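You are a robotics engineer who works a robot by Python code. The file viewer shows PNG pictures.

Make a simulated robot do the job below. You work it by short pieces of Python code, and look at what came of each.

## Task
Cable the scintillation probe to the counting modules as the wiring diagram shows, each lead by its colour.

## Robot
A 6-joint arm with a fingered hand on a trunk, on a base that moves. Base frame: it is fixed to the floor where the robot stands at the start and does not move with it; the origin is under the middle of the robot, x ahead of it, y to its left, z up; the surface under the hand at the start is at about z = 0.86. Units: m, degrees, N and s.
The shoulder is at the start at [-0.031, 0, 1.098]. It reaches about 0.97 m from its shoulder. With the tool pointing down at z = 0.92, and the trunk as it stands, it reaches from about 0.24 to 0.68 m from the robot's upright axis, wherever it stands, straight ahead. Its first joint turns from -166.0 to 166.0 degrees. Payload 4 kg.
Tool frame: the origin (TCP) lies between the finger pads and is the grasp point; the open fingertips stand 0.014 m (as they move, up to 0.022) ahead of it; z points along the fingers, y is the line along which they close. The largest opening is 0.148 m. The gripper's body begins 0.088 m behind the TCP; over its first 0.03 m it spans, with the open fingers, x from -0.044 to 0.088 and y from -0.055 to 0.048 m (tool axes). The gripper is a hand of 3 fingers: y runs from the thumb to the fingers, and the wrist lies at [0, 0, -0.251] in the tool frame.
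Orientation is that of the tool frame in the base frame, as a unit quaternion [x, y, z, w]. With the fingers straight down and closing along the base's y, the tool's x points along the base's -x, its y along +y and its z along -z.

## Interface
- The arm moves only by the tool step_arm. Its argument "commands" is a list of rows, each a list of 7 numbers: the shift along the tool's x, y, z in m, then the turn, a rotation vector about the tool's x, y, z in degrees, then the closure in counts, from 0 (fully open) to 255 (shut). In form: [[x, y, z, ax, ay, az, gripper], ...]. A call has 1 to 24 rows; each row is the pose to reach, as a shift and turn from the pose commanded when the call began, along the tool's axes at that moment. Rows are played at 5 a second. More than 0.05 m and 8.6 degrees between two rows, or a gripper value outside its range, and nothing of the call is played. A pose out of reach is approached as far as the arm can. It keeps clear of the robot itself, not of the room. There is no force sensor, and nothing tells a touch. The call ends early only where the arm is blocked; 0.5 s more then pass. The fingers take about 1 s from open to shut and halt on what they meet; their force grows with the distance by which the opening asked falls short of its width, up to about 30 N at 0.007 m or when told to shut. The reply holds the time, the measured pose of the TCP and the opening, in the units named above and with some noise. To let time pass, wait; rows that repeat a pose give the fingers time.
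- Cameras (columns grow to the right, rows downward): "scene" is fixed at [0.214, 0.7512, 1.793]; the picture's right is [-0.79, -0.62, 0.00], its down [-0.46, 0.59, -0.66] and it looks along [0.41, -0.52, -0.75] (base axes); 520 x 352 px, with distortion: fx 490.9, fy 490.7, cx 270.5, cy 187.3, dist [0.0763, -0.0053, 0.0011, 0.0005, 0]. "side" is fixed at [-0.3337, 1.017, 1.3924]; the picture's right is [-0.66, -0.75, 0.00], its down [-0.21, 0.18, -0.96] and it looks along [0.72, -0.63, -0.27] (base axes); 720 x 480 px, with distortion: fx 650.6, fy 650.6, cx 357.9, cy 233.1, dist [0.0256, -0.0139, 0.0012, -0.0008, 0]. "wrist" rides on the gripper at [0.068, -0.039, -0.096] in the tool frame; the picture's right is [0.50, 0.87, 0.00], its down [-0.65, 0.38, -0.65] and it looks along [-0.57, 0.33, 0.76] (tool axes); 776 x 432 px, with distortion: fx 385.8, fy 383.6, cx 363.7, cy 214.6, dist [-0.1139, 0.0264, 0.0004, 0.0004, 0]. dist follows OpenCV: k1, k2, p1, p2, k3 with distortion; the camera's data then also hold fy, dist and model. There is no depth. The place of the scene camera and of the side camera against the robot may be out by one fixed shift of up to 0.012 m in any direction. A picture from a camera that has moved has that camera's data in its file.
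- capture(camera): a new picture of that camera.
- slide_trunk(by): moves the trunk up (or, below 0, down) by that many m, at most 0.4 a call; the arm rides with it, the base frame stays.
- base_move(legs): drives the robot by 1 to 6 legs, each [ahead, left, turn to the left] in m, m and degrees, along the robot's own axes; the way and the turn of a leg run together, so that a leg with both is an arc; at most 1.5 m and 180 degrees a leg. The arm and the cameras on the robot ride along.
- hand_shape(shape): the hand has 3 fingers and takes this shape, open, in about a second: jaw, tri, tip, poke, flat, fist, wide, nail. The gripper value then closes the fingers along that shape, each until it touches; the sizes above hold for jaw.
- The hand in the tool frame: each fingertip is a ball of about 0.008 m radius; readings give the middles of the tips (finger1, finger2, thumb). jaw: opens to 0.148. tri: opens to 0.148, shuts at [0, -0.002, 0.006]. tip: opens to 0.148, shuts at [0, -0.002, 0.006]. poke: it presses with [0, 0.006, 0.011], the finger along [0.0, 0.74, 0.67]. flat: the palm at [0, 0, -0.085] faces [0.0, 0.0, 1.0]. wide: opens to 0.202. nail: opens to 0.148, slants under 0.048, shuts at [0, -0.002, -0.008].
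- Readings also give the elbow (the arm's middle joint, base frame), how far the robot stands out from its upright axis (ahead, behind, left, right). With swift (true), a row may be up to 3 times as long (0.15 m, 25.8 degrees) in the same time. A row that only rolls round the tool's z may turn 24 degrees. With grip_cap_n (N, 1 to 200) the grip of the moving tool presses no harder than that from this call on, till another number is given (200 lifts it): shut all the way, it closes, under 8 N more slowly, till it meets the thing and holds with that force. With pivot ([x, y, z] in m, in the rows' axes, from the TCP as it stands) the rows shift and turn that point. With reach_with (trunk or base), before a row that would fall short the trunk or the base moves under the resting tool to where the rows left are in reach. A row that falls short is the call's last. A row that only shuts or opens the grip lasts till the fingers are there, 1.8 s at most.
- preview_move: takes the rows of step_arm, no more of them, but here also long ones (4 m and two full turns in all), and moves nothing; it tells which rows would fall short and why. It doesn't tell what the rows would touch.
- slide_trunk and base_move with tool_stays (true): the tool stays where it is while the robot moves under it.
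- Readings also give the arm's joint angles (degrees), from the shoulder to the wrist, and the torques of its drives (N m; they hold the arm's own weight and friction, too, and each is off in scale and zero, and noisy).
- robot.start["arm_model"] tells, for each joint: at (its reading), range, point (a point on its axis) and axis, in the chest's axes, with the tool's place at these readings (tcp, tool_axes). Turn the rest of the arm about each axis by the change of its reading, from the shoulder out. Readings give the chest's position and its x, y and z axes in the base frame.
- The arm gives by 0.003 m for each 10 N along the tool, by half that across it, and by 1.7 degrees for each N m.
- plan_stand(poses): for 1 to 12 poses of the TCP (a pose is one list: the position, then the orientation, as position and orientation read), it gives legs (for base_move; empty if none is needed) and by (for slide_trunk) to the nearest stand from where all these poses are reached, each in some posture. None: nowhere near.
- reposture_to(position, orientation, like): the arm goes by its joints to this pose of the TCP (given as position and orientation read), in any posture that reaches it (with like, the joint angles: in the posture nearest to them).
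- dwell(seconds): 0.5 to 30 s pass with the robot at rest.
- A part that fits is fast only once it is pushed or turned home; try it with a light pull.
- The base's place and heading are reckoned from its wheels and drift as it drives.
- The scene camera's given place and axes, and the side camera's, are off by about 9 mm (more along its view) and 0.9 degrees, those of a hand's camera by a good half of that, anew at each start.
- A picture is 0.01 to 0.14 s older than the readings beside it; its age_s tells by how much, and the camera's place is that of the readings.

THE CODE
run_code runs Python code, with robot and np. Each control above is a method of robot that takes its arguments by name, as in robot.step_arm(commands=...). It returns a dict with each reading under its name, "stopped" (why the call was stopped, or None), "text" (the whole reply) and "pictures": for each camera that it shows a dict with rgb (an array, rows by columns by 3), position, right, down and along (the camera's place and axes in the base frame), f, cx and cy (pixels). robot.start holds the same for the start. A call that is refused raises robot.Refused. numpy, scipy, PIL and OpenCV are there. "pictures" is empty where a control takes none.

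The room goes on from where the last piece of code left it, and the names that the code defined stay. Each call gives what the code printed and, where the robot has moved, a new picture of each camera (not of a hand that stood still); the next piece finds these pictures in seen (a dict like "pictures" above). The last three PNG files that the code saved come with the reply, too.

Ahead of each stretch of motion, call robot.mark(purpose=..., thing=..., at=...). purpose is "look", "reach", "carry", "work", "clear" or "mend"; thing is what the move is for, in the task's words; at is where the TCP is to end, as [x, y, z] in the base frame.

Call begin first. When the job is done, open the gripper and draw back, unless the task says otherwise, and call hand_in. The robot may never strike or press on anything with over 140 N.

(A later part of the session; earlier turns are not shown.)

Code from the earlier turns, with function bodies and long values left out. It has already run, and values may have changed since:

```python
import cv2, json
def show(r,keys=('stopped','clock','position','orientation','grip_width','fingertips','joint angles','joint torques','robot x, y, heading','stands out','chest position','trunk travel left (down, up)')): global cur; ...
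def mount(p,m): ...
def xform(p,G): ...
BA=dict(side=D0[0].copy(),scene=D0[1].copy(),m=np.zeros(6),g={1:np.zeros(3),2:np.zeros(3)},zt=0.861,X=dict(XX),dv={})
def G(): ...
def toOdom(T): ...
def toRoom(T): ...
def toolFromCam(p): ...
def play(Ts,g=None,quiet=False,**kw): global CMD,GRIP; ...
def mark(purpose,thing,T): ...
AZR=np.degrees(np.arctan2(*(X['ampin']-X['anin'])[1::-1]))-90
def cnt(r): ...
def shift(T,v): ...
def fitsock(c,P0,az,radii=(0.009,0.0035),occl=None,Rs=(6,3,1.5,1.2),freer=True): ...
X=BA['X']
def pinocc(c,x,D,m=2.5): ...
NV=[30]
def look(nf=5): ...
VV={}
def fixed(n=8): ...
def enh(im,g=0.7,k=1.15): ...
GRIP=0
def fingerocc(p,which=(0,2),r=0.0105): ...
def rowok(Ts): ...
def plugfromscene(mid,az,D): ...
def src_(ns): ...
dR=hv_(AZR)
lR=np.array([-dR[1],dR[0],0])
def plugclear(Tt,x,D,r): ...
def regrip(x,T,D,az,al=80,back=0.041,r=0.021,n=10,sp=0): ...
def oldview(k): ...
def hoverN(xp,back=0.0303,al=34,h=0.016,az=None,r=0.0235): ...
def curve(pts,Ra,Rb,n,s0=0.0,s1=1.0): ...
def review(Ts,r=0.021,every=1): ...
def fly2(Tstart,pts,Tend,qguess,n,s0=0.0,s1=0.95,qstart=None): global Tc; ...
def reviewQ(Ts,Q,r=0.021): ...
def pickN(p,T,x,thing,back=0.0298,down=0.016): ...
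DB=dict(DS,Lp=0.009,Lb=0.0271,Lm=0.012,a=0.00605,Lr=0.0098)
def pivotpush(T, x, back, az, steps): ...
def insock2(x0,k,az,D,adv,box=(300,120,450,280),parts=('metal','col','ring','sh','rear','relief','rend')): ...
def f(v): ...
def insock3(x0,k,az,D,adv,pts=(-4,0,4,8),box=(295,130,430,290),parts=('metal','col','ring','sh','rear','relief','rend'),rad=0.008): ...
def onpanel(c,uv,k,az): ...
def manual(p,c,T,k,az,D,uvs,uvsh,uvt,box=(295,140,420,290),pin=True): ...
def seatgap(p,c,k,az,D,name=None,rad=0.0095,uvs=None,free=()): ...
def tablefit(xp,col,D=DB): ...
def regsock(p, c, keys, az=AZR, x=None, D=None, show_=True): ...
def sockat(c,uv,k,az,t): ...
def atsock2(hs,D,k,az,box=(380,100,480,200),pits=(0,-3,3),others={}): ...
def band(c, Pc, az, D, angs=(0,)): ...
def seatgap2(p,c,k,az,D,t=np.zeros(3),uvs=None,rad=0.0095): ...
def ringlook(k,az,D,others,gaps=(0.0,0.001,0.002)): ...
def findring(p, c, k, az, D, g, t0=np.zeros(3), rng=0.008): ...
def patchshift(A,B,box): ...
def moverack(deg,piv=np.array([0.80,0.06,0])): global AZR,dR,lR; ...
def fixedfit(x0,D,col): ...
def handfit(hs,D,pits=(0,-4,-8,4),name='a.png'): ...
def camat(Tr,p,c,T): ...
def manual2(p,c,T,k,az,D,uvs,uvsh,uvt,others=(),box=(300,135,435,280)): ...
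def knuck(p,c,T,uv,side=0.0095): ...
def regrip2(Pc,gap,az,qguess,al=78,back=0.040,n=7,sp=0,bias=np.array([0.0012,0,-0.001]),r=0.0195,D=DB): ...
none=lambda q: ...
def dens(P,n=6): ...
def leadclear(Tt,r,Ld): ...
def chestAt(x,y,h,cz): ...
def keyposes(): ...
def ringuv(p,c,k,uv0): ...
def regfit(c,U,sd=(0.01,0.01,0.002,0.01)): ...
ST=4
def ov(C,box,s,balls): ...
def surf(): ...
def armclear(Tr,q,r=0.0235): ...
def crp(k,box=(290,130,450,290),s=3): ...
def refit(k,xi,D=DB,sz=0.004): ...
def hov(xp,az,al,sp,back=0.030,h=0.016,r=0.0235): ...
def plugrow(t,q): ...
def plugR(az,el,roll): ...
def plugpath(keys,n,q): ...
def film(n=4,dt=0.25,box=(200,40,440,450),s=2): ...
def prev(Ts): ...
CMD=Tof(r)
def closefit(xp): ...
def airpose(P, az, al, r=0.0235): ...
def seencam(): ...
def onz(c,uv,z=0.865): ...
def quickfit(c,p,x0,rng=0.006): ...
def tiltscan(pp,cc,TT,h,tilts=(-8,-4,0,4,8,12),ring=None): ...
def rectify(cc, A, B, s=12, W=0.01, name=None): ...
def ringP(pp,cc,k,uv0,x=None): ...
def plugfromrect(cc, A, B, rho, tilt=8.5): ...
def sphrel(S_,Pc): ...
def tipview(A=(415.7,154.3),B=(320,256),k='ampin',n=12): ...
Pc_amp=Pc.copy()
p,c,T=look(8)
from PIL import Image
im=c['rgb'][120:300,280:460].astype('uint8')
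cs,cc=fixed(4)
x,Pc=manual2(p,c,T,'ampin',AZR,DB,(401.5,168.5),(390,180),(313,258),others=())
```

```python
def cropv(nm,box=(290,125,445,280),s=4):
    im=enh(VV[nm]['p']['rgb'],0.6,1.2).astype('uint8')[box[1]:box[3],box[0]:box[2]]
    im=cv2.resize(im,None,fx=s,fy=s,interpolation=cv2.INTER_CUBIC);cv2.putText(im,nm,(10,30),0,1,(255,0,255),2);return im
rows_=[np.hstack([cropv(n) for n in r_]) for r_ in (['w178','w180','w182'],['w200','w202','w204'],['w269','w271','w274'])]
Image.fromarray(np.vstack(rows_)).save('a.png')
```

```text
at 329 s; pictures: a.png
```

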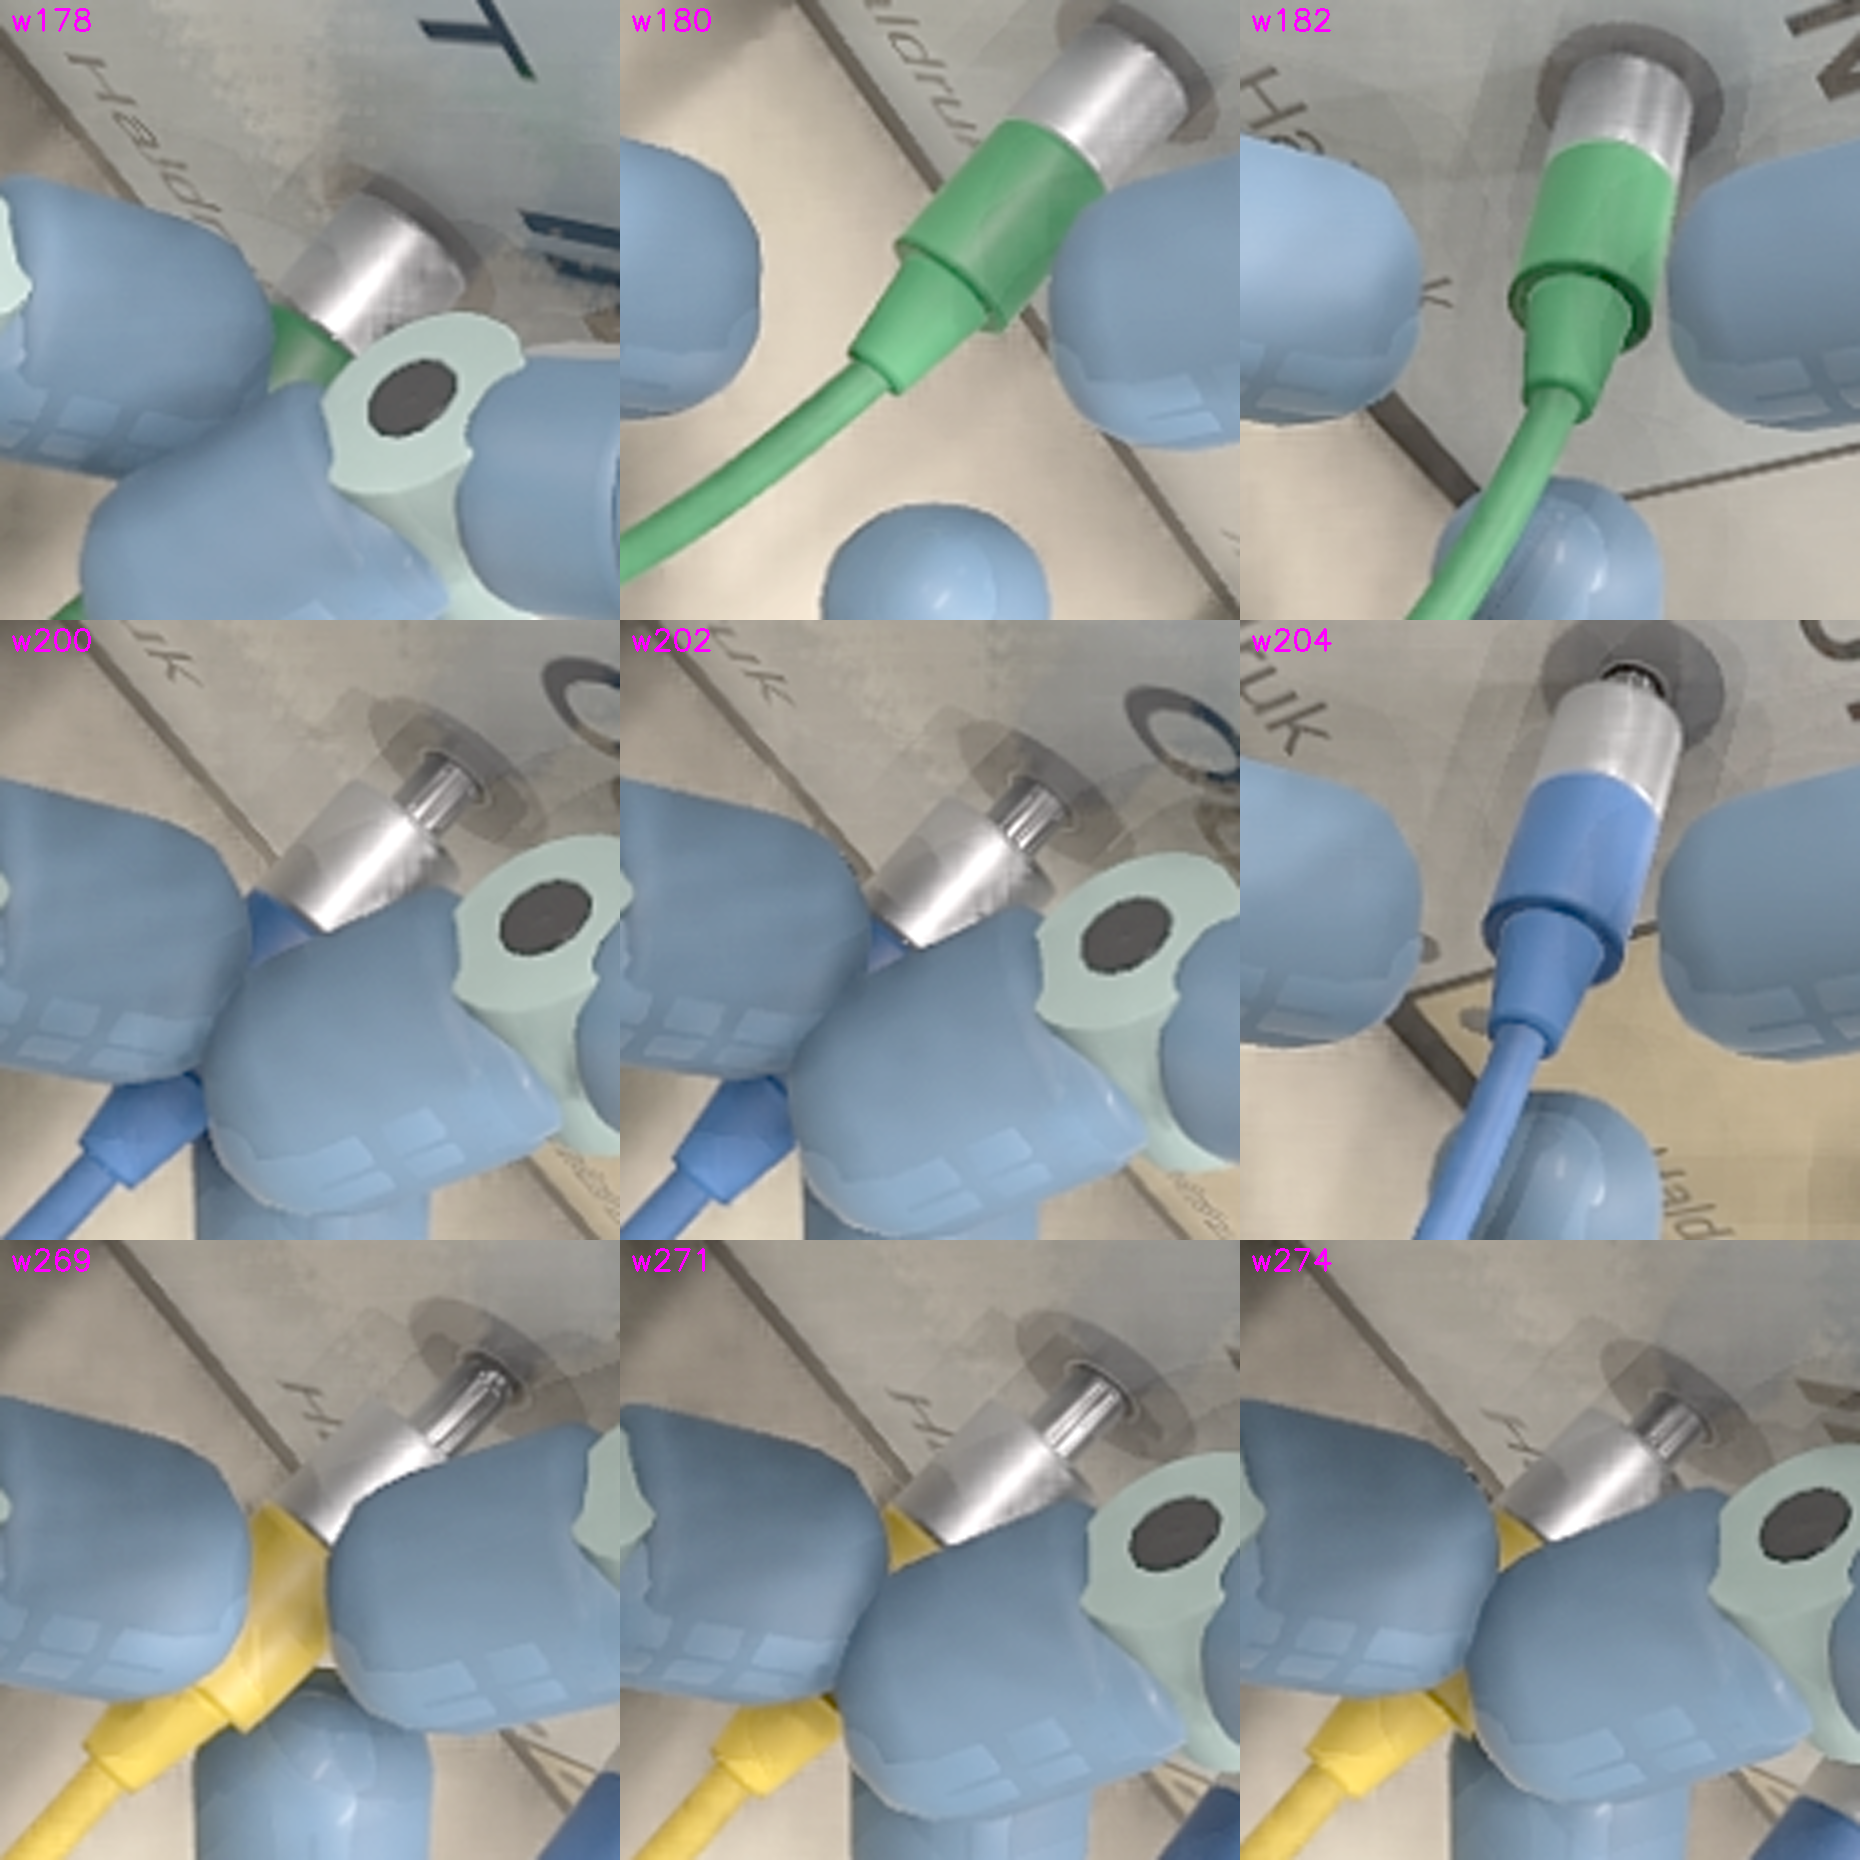

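```python
Pc=np.array([0.7998,0.1433,0.9122])
Ts,gs=regrip2(Pc,0.0052,AZR,[-38,54,0,91,46,-61,36],al=78,sp=0)
print(prev(Ts),gs)
```

```text
[0.8054 0.1612 0.9151] [-0.  0.  0.  0. -0. -0.] az -96 al 43 plug -6.1 {'probe': (24.6, 3.2), 'rack': (-3.8, 45.9), 'card': (8.1, 50.9), 'tube': (79.6, 24.7)}
[0.8057 0.1672 0.9146] [-0.  0.  0.  0. -0. -0.] az -96 al 43 plug -3.3 {'probe': (27.6, 7.4), 'rack': (1.1, 50.7), 'card': (12.5, 56.9)}
[0.8057 0.1684 0.9145] [-37.  45.  81. 104. -35. -19.] az -98 al 45 plug -1.1 {'probe': (27.2, 9.0), 'rack': (2.6, 54.7), 'card': (15.0, 61.5)}
[0.8053 0.1709 0.9141] [-39.  46.  82.  94. -40.  -9.] az -101 al 51 plug 2.5 {'probe': (27.3, 16.3), 'rack': (7.8, 64.5), 'card': (23.0, 72.5)}
[0.8048 0.1733 0.9136] [-40.  48.  84.  83. -45.   2.] az -103 al 57 plug 4.7 {'rack': (14.6, 75.3)}
[0.8042 0.1756 0.913 ] [-41.  49.  87.  73. -50.  12.] az -102 al 64 plug 6.8 {'rack': (21.6, 85.9)}
[0.8033 0.1777 0.9121] [-41.  50.  91.  62. -56.  22.] az -99 al 70 plug 7.0 {}
[0.8022 0.1798 0.9111] [-40.  52.  94.  52. -61.  33.] az -95 al 76 plug 7.0 {'table': (22.1, 27.7)}
[0.8016 0.1806 0.9105] [-40.  52.  96.  47. -63.  37.] az -93 al 78 plug 7.2 {'table': (20.8, 23.3)}
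max turn 7.1 max step 0.006 rows 9
every row is in reach [230.87837837837836, 225.70945945945945, 220.54054054054055, 215.37162162162164, 215.37162162162164, 215.37162162162164, 215.37162162162164, 215.37162162162164, 215.37162162162164]
at 329 s; pictures: scene, wrist, side
```

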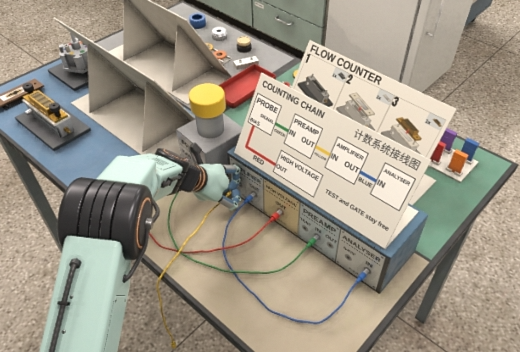

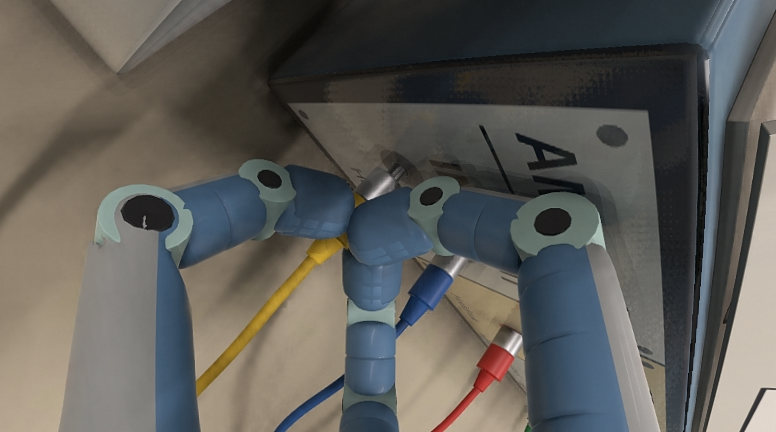

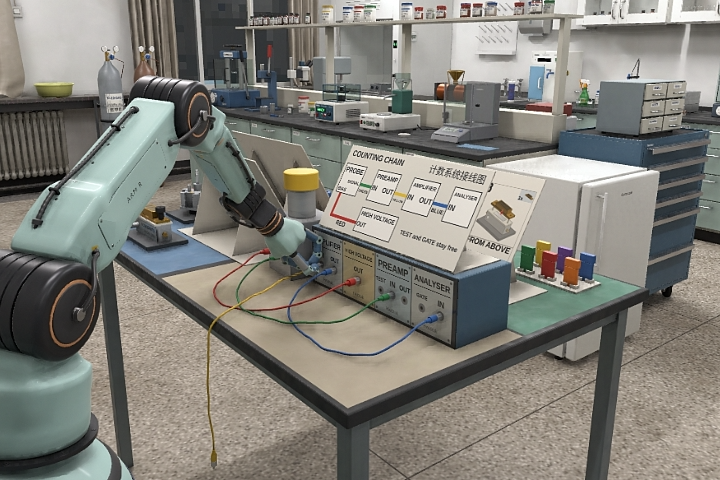

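```python
Ts[0]=toOdom(shift(toRoom(CMD),-dR*0.003));gs[0]=cnt(0.016);gs[1]=cnt(0.0172);gs[2]=cnt(0.0185)
mark('reach','yellow plug in AMPLIFIER IN',toRoom(Ts[-1]))
r=play(Ts,gs)
p,c,T,x,Pc,off=ringlook('ampin',AZR,DB,('ampout',),gaps=(0.004,0.005,0.006))
```

```text
stopped None
clock 331.2
grip_width 0.0221
fingertips [[0.016, 0.0093, -0.0082], [-0.0163, 0.0101, -0.0084], [0.0001, -0.0198, -0.0078]]
joint angles [-39.4, 52.2, 0.0, 95.9, 46.9, -63.4, 37.2]
joint torques [-3.23, -24.91, 1.0, -4.35, -0.12, -0.87, -0.08]
chest position [0.4836, 0.8443, 1.1041]
TCP room [0.7977 0.1801 0.9103] err mm(room axes) [-2.6566 -0.5021 -1.2367] deg [ 0.0032 -0.1487 -0.1795]
ampout [417.8043 216.9302] [0. 0. 9.] 0.0
socket [387.1662 132.3443] [ 0.7216 -0.4451 -0.3194]
[74, 59, 56, 49, 44, 39, 29, 29, 26]
tip rel socket mm: depth 2.89 lateral(left+) 0.40 up -0.06 | yaw 1.38 pitch 5.30
gap 6.07
ring centre from socket: along -46.6 left -3.5 up -2.3 T-CMD [-1.5699  0.3841 -1.8434]
at 331 s; pictures: scene, wrist, side, a.png
```

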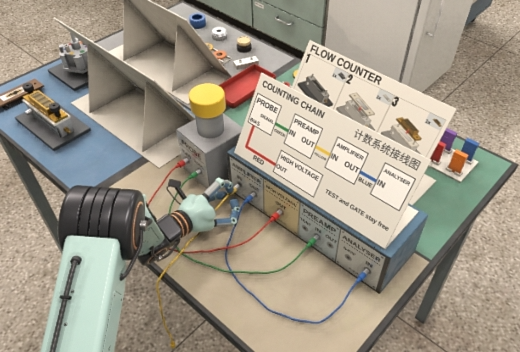

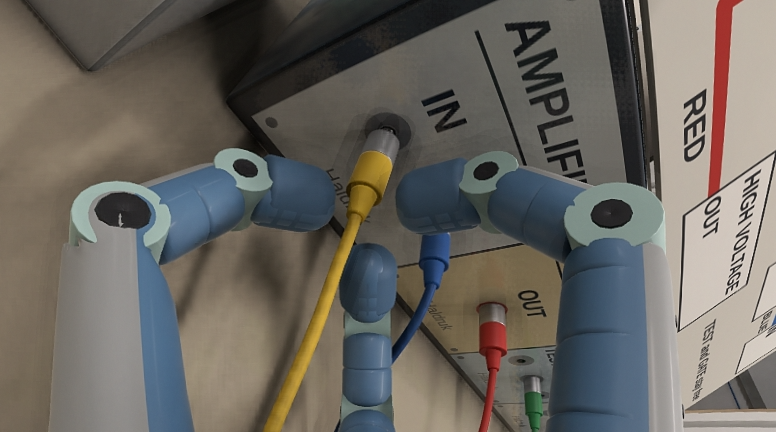

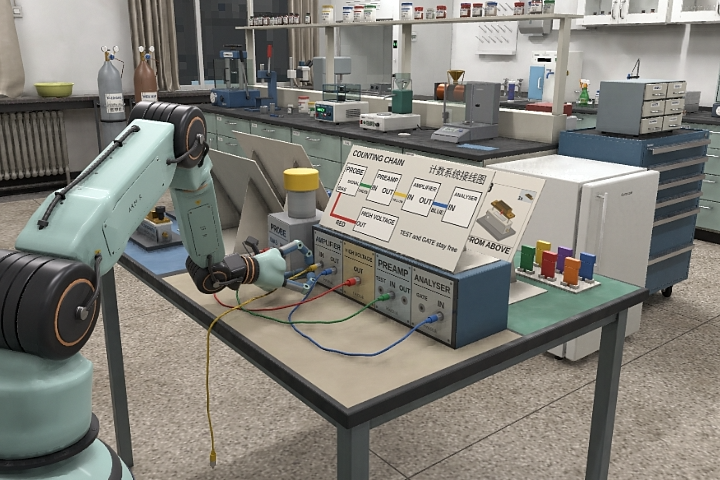

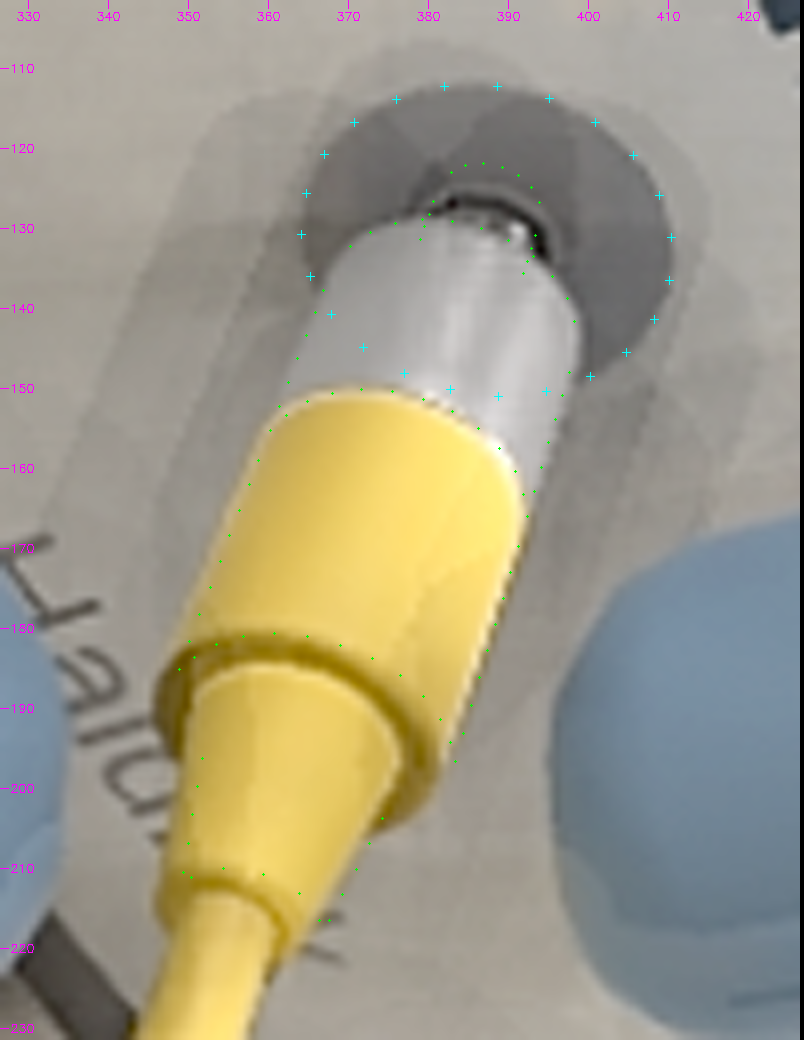

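```python
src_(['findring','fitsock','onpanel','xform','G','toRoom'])
def offl(nm,k):
    global ST
    v=VV[nm];S0=ST;ST=v['st']
    try:
        pp=v['p'];cc=xform(mount(pp,BA['m']),G());Tt=toRoom(toolFromCam(pp));oc=fingerocc(pp,r=0.0095)
        P_,uv=findring(pp,cc,k,AZR,DB,0.003)
        xx_=np.r_[P_-dR*0.003,AZR,3];po=pinocc(cc,xx_,DB)
        P2,uv2,xx,m=fitsock(cc,P_,AZR,radii=(0.009,),occl=lambda q:po(q)|oc(q))
        P3=cc['position']+(P2-cc['position'])*0.00903/xx[2]
        for Pq in (P_,P3):
            tp=(np.array(pp['tips'])@Tt[:3,:3].T+Tt[:3,3]).mean(0)-Pq;print(nm,np.round(uv2,1),'r %.2f'%(xx[2]*1e3),'along %.1f left %.1f up %.1f'%(tp@dR*1e3,tp@lR*1e3,tp[2]*1e3),np.round(Pq,4))
    finally: ST=S0
for nm,k in [('w182','prein'),('w184','prein'),('w204','ampout'),('w206','ampout'),('w208','ampout'),('w210','ampout'),('w%d'%NV[0],'ampin')]:
    try: offl(nm,k)
    except Exception as e: print(nm,e)
```

```text
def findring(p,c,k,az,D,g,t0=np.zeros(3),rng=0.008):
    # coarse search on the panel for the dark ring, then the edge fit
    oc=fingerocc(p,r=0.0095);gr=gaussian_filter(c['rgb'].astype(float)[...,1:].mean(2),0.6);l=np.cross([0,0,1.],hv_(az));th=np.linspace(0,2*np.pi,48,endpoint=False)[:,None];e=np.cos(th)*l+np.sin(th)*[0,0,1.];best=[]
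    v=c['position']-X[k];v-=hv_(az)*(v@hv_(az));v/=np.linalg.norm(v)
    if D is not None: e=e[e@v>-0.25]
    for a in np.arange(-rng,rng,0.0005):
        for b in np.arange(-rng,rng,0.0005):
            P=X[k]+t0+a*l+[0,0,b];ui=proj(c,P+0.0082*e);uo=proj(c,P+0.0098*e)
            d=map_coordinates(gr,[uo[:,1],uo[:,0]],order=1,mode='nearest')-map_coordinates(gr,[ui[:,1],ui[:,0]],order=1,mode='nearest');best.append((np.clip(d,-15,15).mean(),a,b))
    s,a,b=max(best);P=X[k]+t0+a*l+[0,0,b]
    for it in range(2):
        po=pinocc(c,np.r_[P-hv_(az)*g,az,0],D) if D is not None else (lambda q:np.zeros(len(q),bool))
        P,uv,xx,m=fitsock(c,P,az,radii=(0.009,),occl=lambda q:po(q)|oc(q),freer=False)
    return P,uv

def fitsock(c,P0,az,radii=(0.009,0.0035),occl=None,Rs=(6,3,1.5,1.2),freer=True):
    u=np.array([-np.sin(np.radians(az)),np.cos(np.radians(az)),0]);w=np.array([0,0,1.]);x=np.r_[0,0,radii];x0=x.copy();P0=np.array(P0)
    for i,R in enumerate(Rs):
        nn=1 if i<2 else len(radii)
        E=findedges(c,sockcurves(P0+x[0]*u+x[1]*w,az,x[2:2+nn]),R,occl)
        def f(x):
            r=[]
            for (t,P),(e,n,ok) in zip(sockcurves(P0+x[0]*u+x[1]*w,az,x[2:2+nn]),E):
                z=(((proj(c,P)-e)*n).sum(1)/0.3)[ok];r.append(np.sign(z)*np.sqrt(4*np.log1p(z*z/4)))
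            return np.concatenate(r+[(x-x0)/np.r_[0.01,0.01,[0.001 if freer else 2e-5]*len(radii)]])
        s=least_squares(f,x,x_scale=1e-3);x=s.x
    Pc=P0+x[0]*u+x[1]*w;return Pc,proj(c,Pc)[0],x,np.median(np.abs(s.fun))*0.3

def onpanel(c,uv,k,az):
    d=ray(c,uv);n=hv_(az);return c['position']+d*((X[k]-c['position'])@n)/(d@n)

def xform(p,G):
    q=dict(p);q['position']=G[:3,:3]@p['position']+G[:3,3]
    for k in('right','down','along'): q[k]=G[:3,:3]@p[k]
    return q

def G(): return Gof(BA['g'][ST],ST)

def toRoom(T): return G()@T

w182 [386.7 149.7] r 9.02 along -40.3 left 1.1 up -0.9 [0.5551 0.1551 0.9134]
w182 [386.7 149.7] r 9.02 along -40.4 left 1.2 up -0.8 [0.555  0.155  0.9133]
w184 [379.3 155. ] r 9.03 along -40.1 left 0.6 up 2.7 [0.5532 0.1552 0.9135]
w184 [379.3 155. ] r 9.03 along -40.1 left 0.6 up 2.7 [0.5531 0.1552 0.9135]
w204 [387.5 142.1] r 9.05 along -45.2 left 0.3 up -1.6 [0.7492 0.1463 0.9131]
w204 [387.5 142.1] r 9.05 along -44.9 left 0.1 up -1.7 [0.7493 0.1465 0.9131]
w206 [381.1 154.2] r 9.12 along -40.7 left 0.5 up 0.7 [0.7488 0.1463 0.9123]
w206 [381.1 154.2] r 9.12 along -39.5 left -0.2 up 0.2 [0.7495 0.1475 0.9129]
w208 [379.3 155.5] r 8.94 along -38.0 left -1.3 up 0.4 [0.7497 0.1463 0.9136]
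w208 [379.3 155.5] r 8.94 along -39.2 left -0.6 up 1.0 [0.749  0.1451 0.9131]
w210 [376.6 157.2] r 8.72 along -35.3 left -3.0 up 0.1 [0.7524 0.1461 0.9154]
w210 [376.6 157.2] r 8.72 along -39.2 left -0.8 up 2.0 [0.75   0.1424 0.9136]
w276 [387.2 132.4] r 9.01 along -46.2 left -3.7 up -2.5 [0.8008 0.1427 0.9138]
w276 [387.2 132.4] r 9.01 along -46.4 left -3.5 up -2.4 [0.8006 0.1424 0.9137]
at 331 s; pictures: none, as the robot has not moved
```

```python
C0=toRoom(CMD)
rows=[(0,2.8,-0.6,0.0135),(0.8,4.0,-0.3,0.0085),(2.8,4.0,2.2,0.0085),(5.8,4.0,4.2,0.0085),(8.8,4.0,4.7,0.0085),(11.3,4.0,4.7,0.0085)]
Ts=[toOdom(shift(C0,(dR*a+lR*l+np.array([0,0,u]))*1e-3)) for a,l,u,_ in rows]
mark('work','yellow plug in AMPLIFIER IN',toRoom(Ts[-1]))
r=play(Ts,[cnt(v[3]) for v in rows],grip_cap_n=10)
p,c,T,x,Pc,off=ringlook('ampin',AZR,DB,(),gaps=(0.0,0.001,0.002,0.004))
offl('w%d'%NV[0],'ampin')
```

```text
stopped None
clock 332.7
grip_width 0.0039
fingertips [[0.0059, 0.0041, -0.0092], [-0.0104, 0.0065, -0.0085], [-0.0004, -0.01, -0.0083]]
joint angles [-39.3, 52.3, 0.0, 94.3, 47.4, -62.1, 35.9]
joint torques [0.12, -28.91, 0.96, -6.66, -0.37, -1.39, -0.08]
chest position [0.4833, 0.8446, 1.1036]
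TCP room [0.8016 0.1742 0.914 ] err mm(room axes) [-2.2437  4.9983 -2.2367] deg [-0.1529 -0.3564 -0.4536]
socket [380.2243 153.4618] [ 1.9383 -0.0931 -0.9008]
[36, 36, 34, 32, 31, 28, 27, 27, 27, 26, 26, 23]
tip rel socket mm: depth 3.32 lateral(left+) 0.08 up 0.04 | yaw -0.62 pitch 0.85
gap 5.68
ring centre from socket: along -41.5 left -0.1 up 1.2 T-CMD [ 0.3556  6.2207 -2.544 ]
w278 [380.2 153.6] r 9.08 along -41.5 left -0.1 up 1.2 [0.8017 0.1427 0.913 ]
w278 [380.2 153.6] r 9.08 along -40.9 left -0.5 up 0.9 [0.8021 0.1433 0.9133]
at 333 s; pictures: scene, wrist, side, a.png
```

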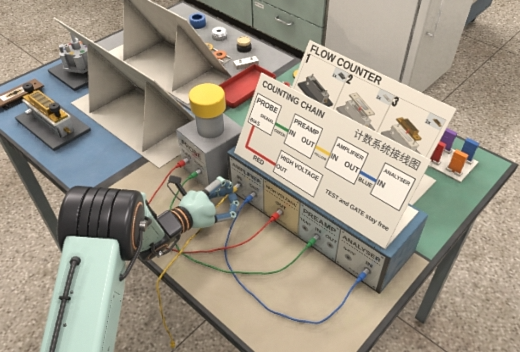

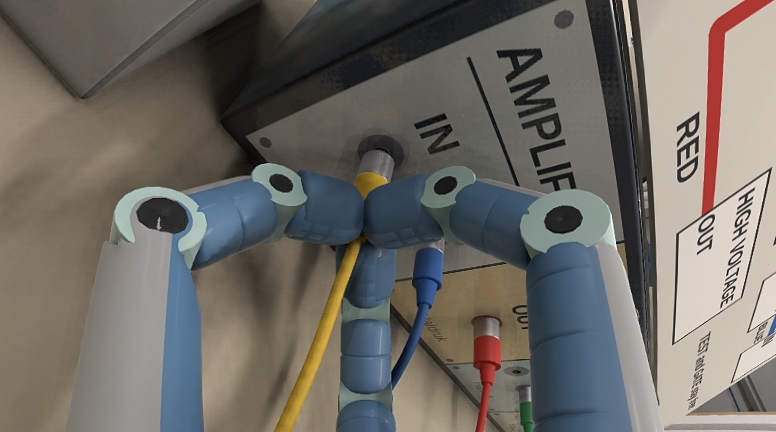

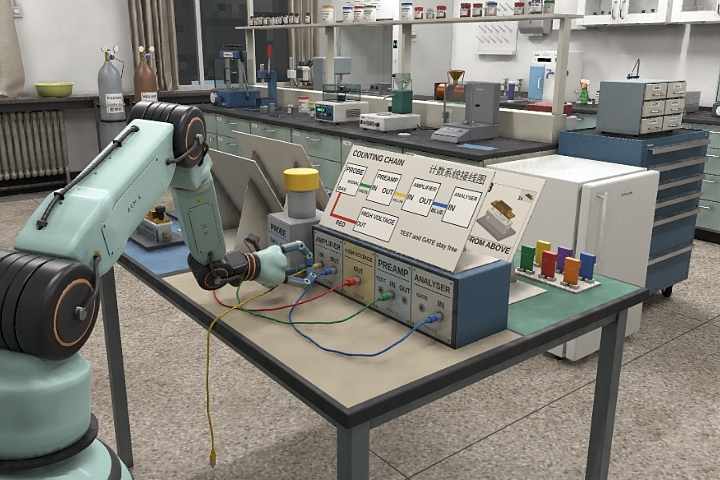

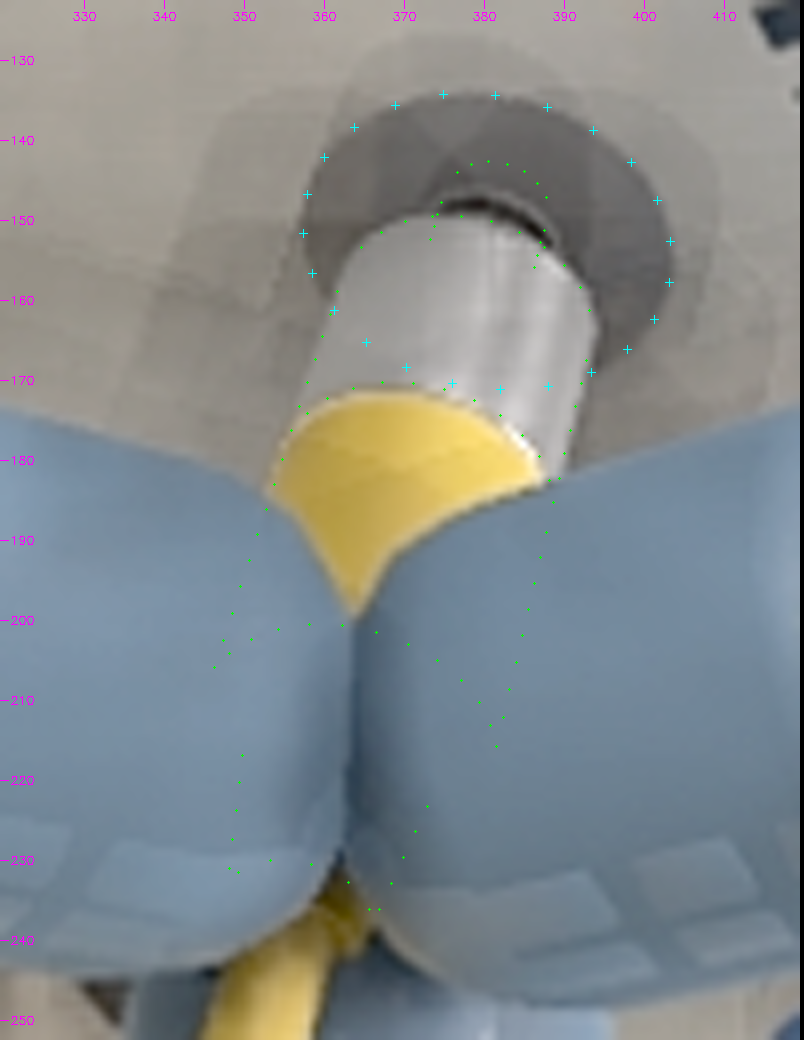

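```python
rows_=[np.hstack([cropv(n,box=(320,115,440,255),s=4) for n in r_]) for r_ in (['w204','w206','w208','w210'],['w154','w156','w158','w160'],['w276','w278','w122','w124'])]
Image.fromarray(np.vstack(rows_)).save('a.png')
for n in ['w122','w124','w154','w156','w158','w182','w184','w204','w206','w208','w210','w276','w278']:
    rr=VV[n]['p']['r'];print(n,[ (k,rr[k]) for k in rr if k in('joint torques','joint angles','grip_width')] if isinstance(rr,dict) else rr)
```

```text
w122 []
w124 []
w154 []
w156 []
w158 []
w182 []
w184 []
w204 []
w206 []
w208 []
w210 []
w276 []
w278 []
at 333 s; pictures: a.png
```

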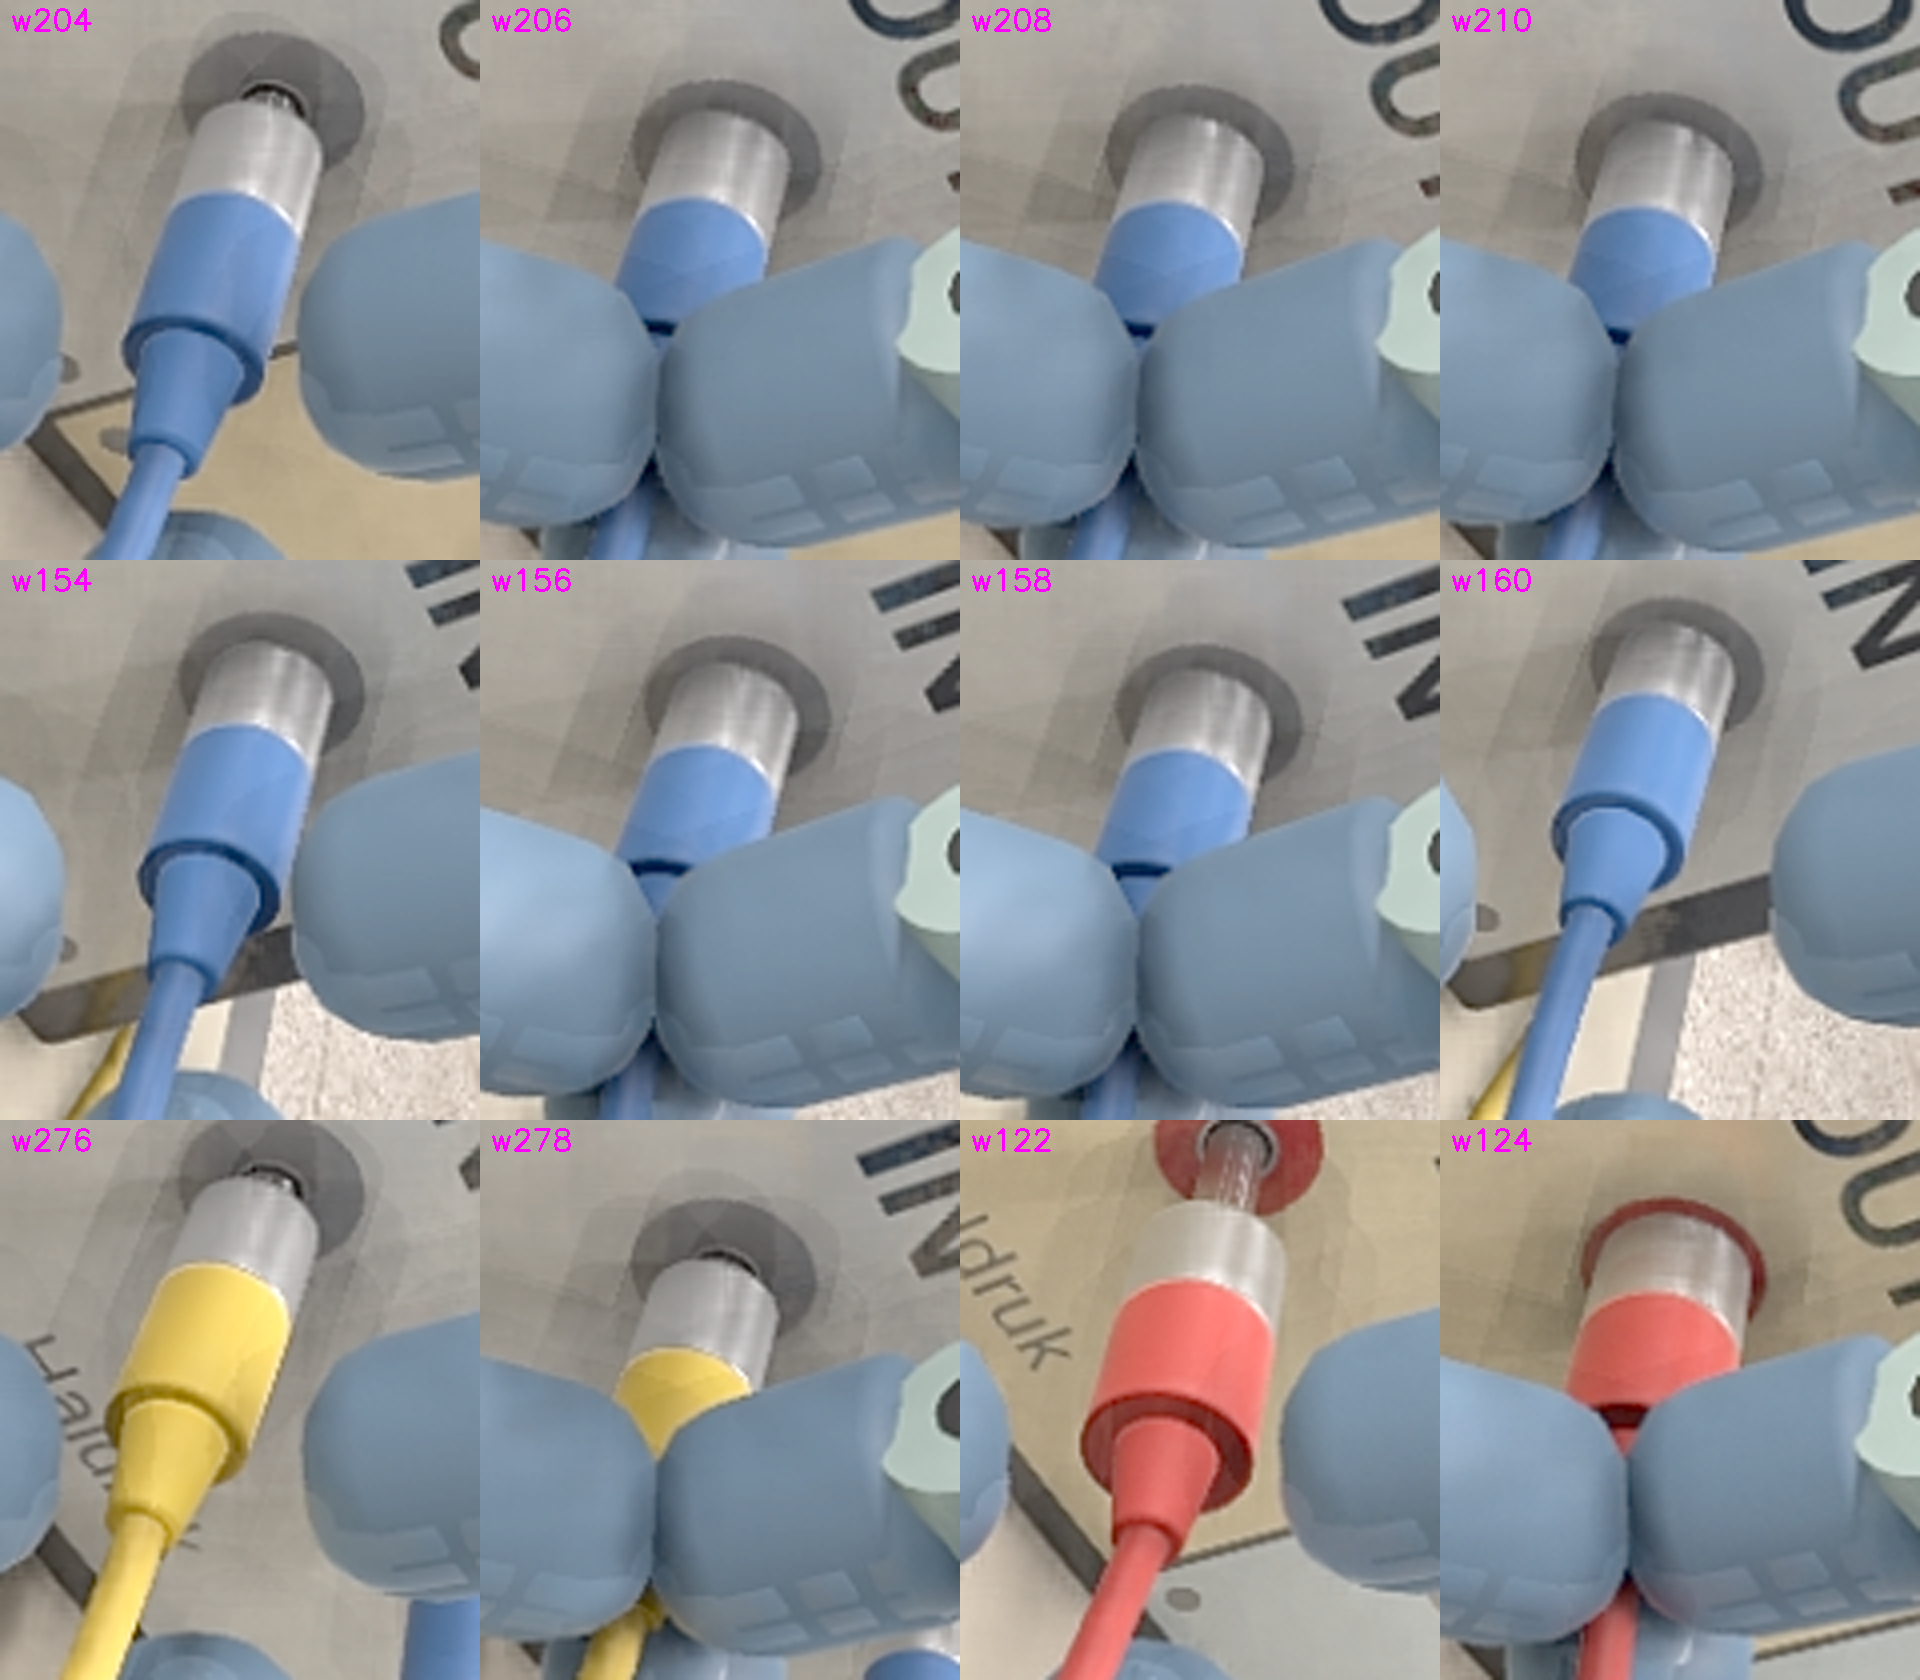

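```python
C0=toRoom(CMD)
rows=[(1.5,0.2,0.3),(3.0,0.2,0.6),(4.5,0.2,0.8)]
Ts=[toOdom(shift(C0,(dR*a+lR*l+np.array([0,0,u]))*1e-3)) for a,l,u in rows]
mark('work','yellow plug in AMPLIFIER IN',toRoom(Ts[-1]))
r=play(Ts)
p,c,T,x,Pc,off=ringlook('ampin',AZR,DB,(),gaps=(0.0,0.001,0.002,0.004))
offl('w%d'%NV[0],'ampin')
```

```text
stopped None
clock 333.6
grip_width 0.0039
fingertips [[0.0059, 0.0041, -0.0092], [-0.0104, 0.0065, -0.0085], [-0.0004, -0.01, -0.0083]]
joint angles [-39.1, 52.5, 0.0, 93.5, 47.4, -61.6, 35.4]
joint torques [1.18, -28.16, 1.09, -7.27, -0.51, -1.38, -0.09]
chest position [0.4832, 0.8444, 1.1036]
TCP room [0.8027 0.1692 0.9159] err mm(room axes) [-1.1287  4.5598 -1.1367] deg [-0.1529 -0.3564 -0.4536]
socket [377.3403 162.2117] [-0.2914  0.014   0.176 ]
[38, 37, 36, 36, 35, 35, 35, 34, 33, 30, 25, 24]
tip rel socket mm: depth 8.29 lateral(left+) 0.04 up 0.45 | yaw -0.16 pitch 2.55
gap 0.70
ring centre from socket: along -36.9 left 0.3 up 1.8 T-CMD [-1.6847  6.1369 -1.6323]
w280 [377.3 162.4] r 9.07 along -36.9 left 0.3 up 1.9 [0.7995 0.1428 0.9141]
w280 [377.3 162.4] r 9.07 along -36.4 left 0.1 up 1.6 [0.7998 0.1432 0.9143]
at 334 s; pictures: scene, wrist, side, a.png
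```

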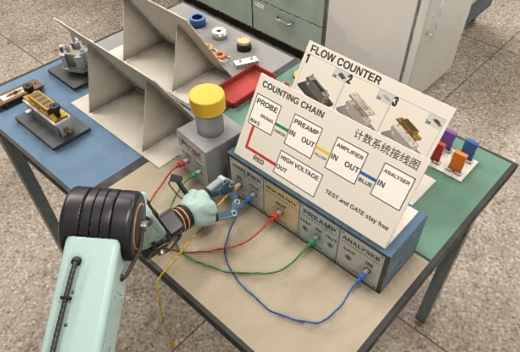

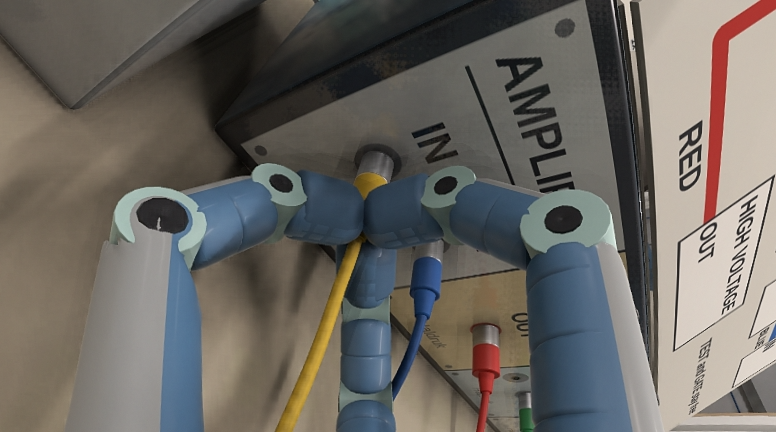

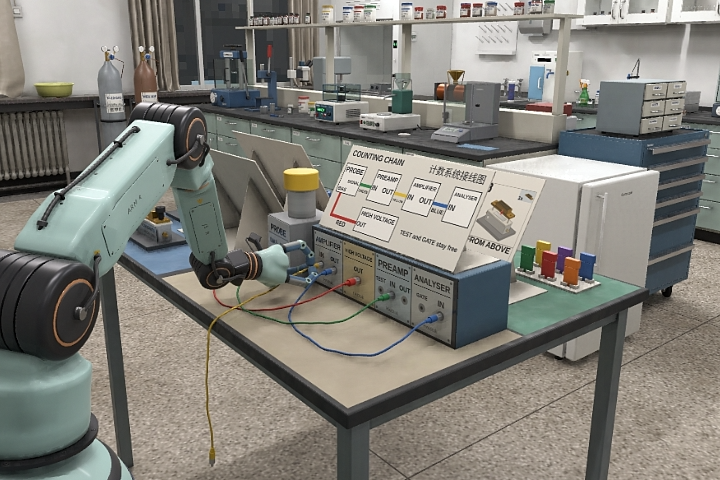

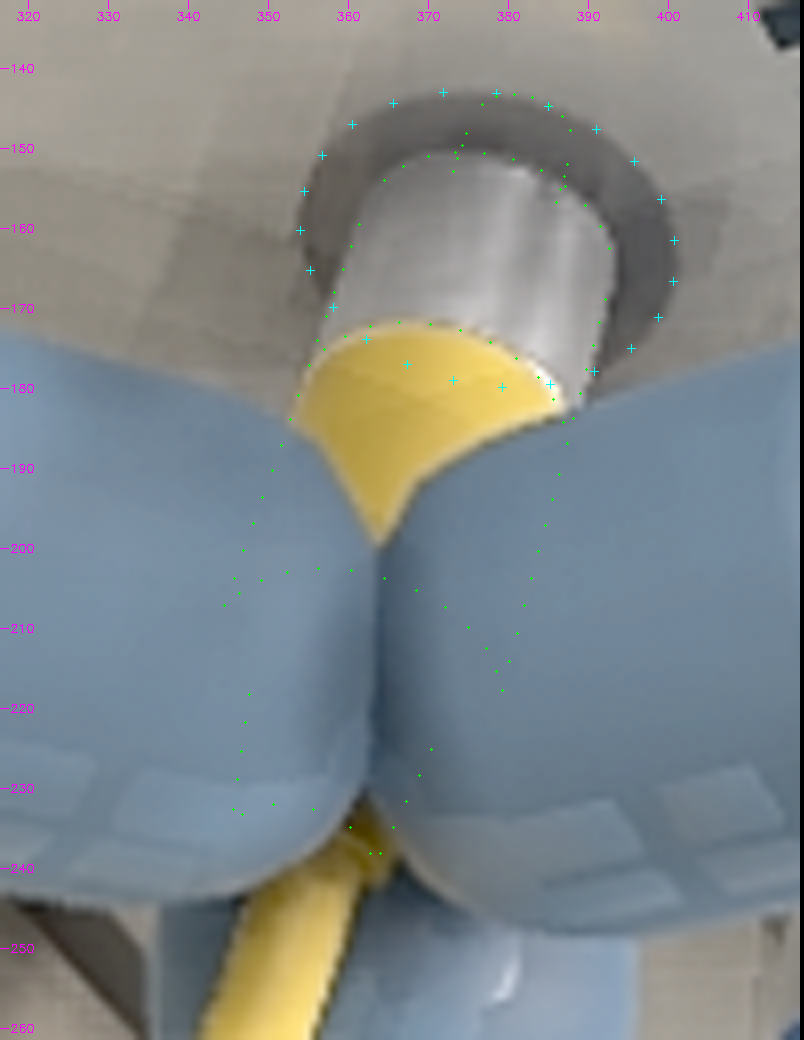

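```python
C0=toRoom(CMD)
rows=[(1.0,0,0.2),(2.0,0,0.4)]
Ts=[toOdom(shift(C0,(dR*a+lR*l+np.array([0,0,u]))*1e-3)) for a,l,u in rows]
mark('work','yellow plug in AMPLIFIER IN',toRoom(Ts[-1]))
r=play(Ts)
p,c,T,x,Pc,off=ringlook('ampin',AZR,DB,(),gaps=(0.0,0.0005,0.001))
offl('w%d'%NV[0],'ampin')
Image.fromarray(np.hstack([cropv(n,box=(335,130,420,215),s=6) for n in ['w158','w184','w280','w%d'%NV[0]]])).save('b.png')
```

```text
stopped None
clock 334.3
grip_width 0.0042
fingertips [[0.0059, 0.0041, -0.0092], [-0.0104, 0.0065, -0.0085], [-0.0004, -0.01, -0.0083]]
joint angles [-39.0, 52.5, 0.0, 93.5, 47.4, -61.5, 35.4]
joint torques [1.42, -28.74, 1.02, -7.46, -0.41, -1.45, -0.09]
chest position [0.4833, 0.8449, 1.1036]
TCP room [0.8026 0.1692 0.9161] err mm(room axes) [-1.1326  6.5514 -1.3367] deg [-0.1529 -0.3564 -0.4536]
socket [377.0737 162.3228] [-0.2516  0.0121  0.2042]
[38, 38, 37, 37, 37, 36, 35, 34, 34]
tip rel socket mm: depth 8.33 lateral(left+) 0.09 up 0.40 | yaw 0.04 pitch 2.34
gap 0.66
ring centre from socket: along -36.7 left 0.2 up 1.9 T-CMD [-1.6459  8.0057 -1.9453]
w282 [377.1 162.5] r 9.07 along -36.7 left 0.2 up 1.9 [0.7995 0.1428 0.9141]
w282 [377.1 162.5] r 9.07 along -36.3 left 0.0 up 1.7 [0.7998 0.1432 0.9143]
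at 334 s; pictures: scene, wrist, side, a.png
```

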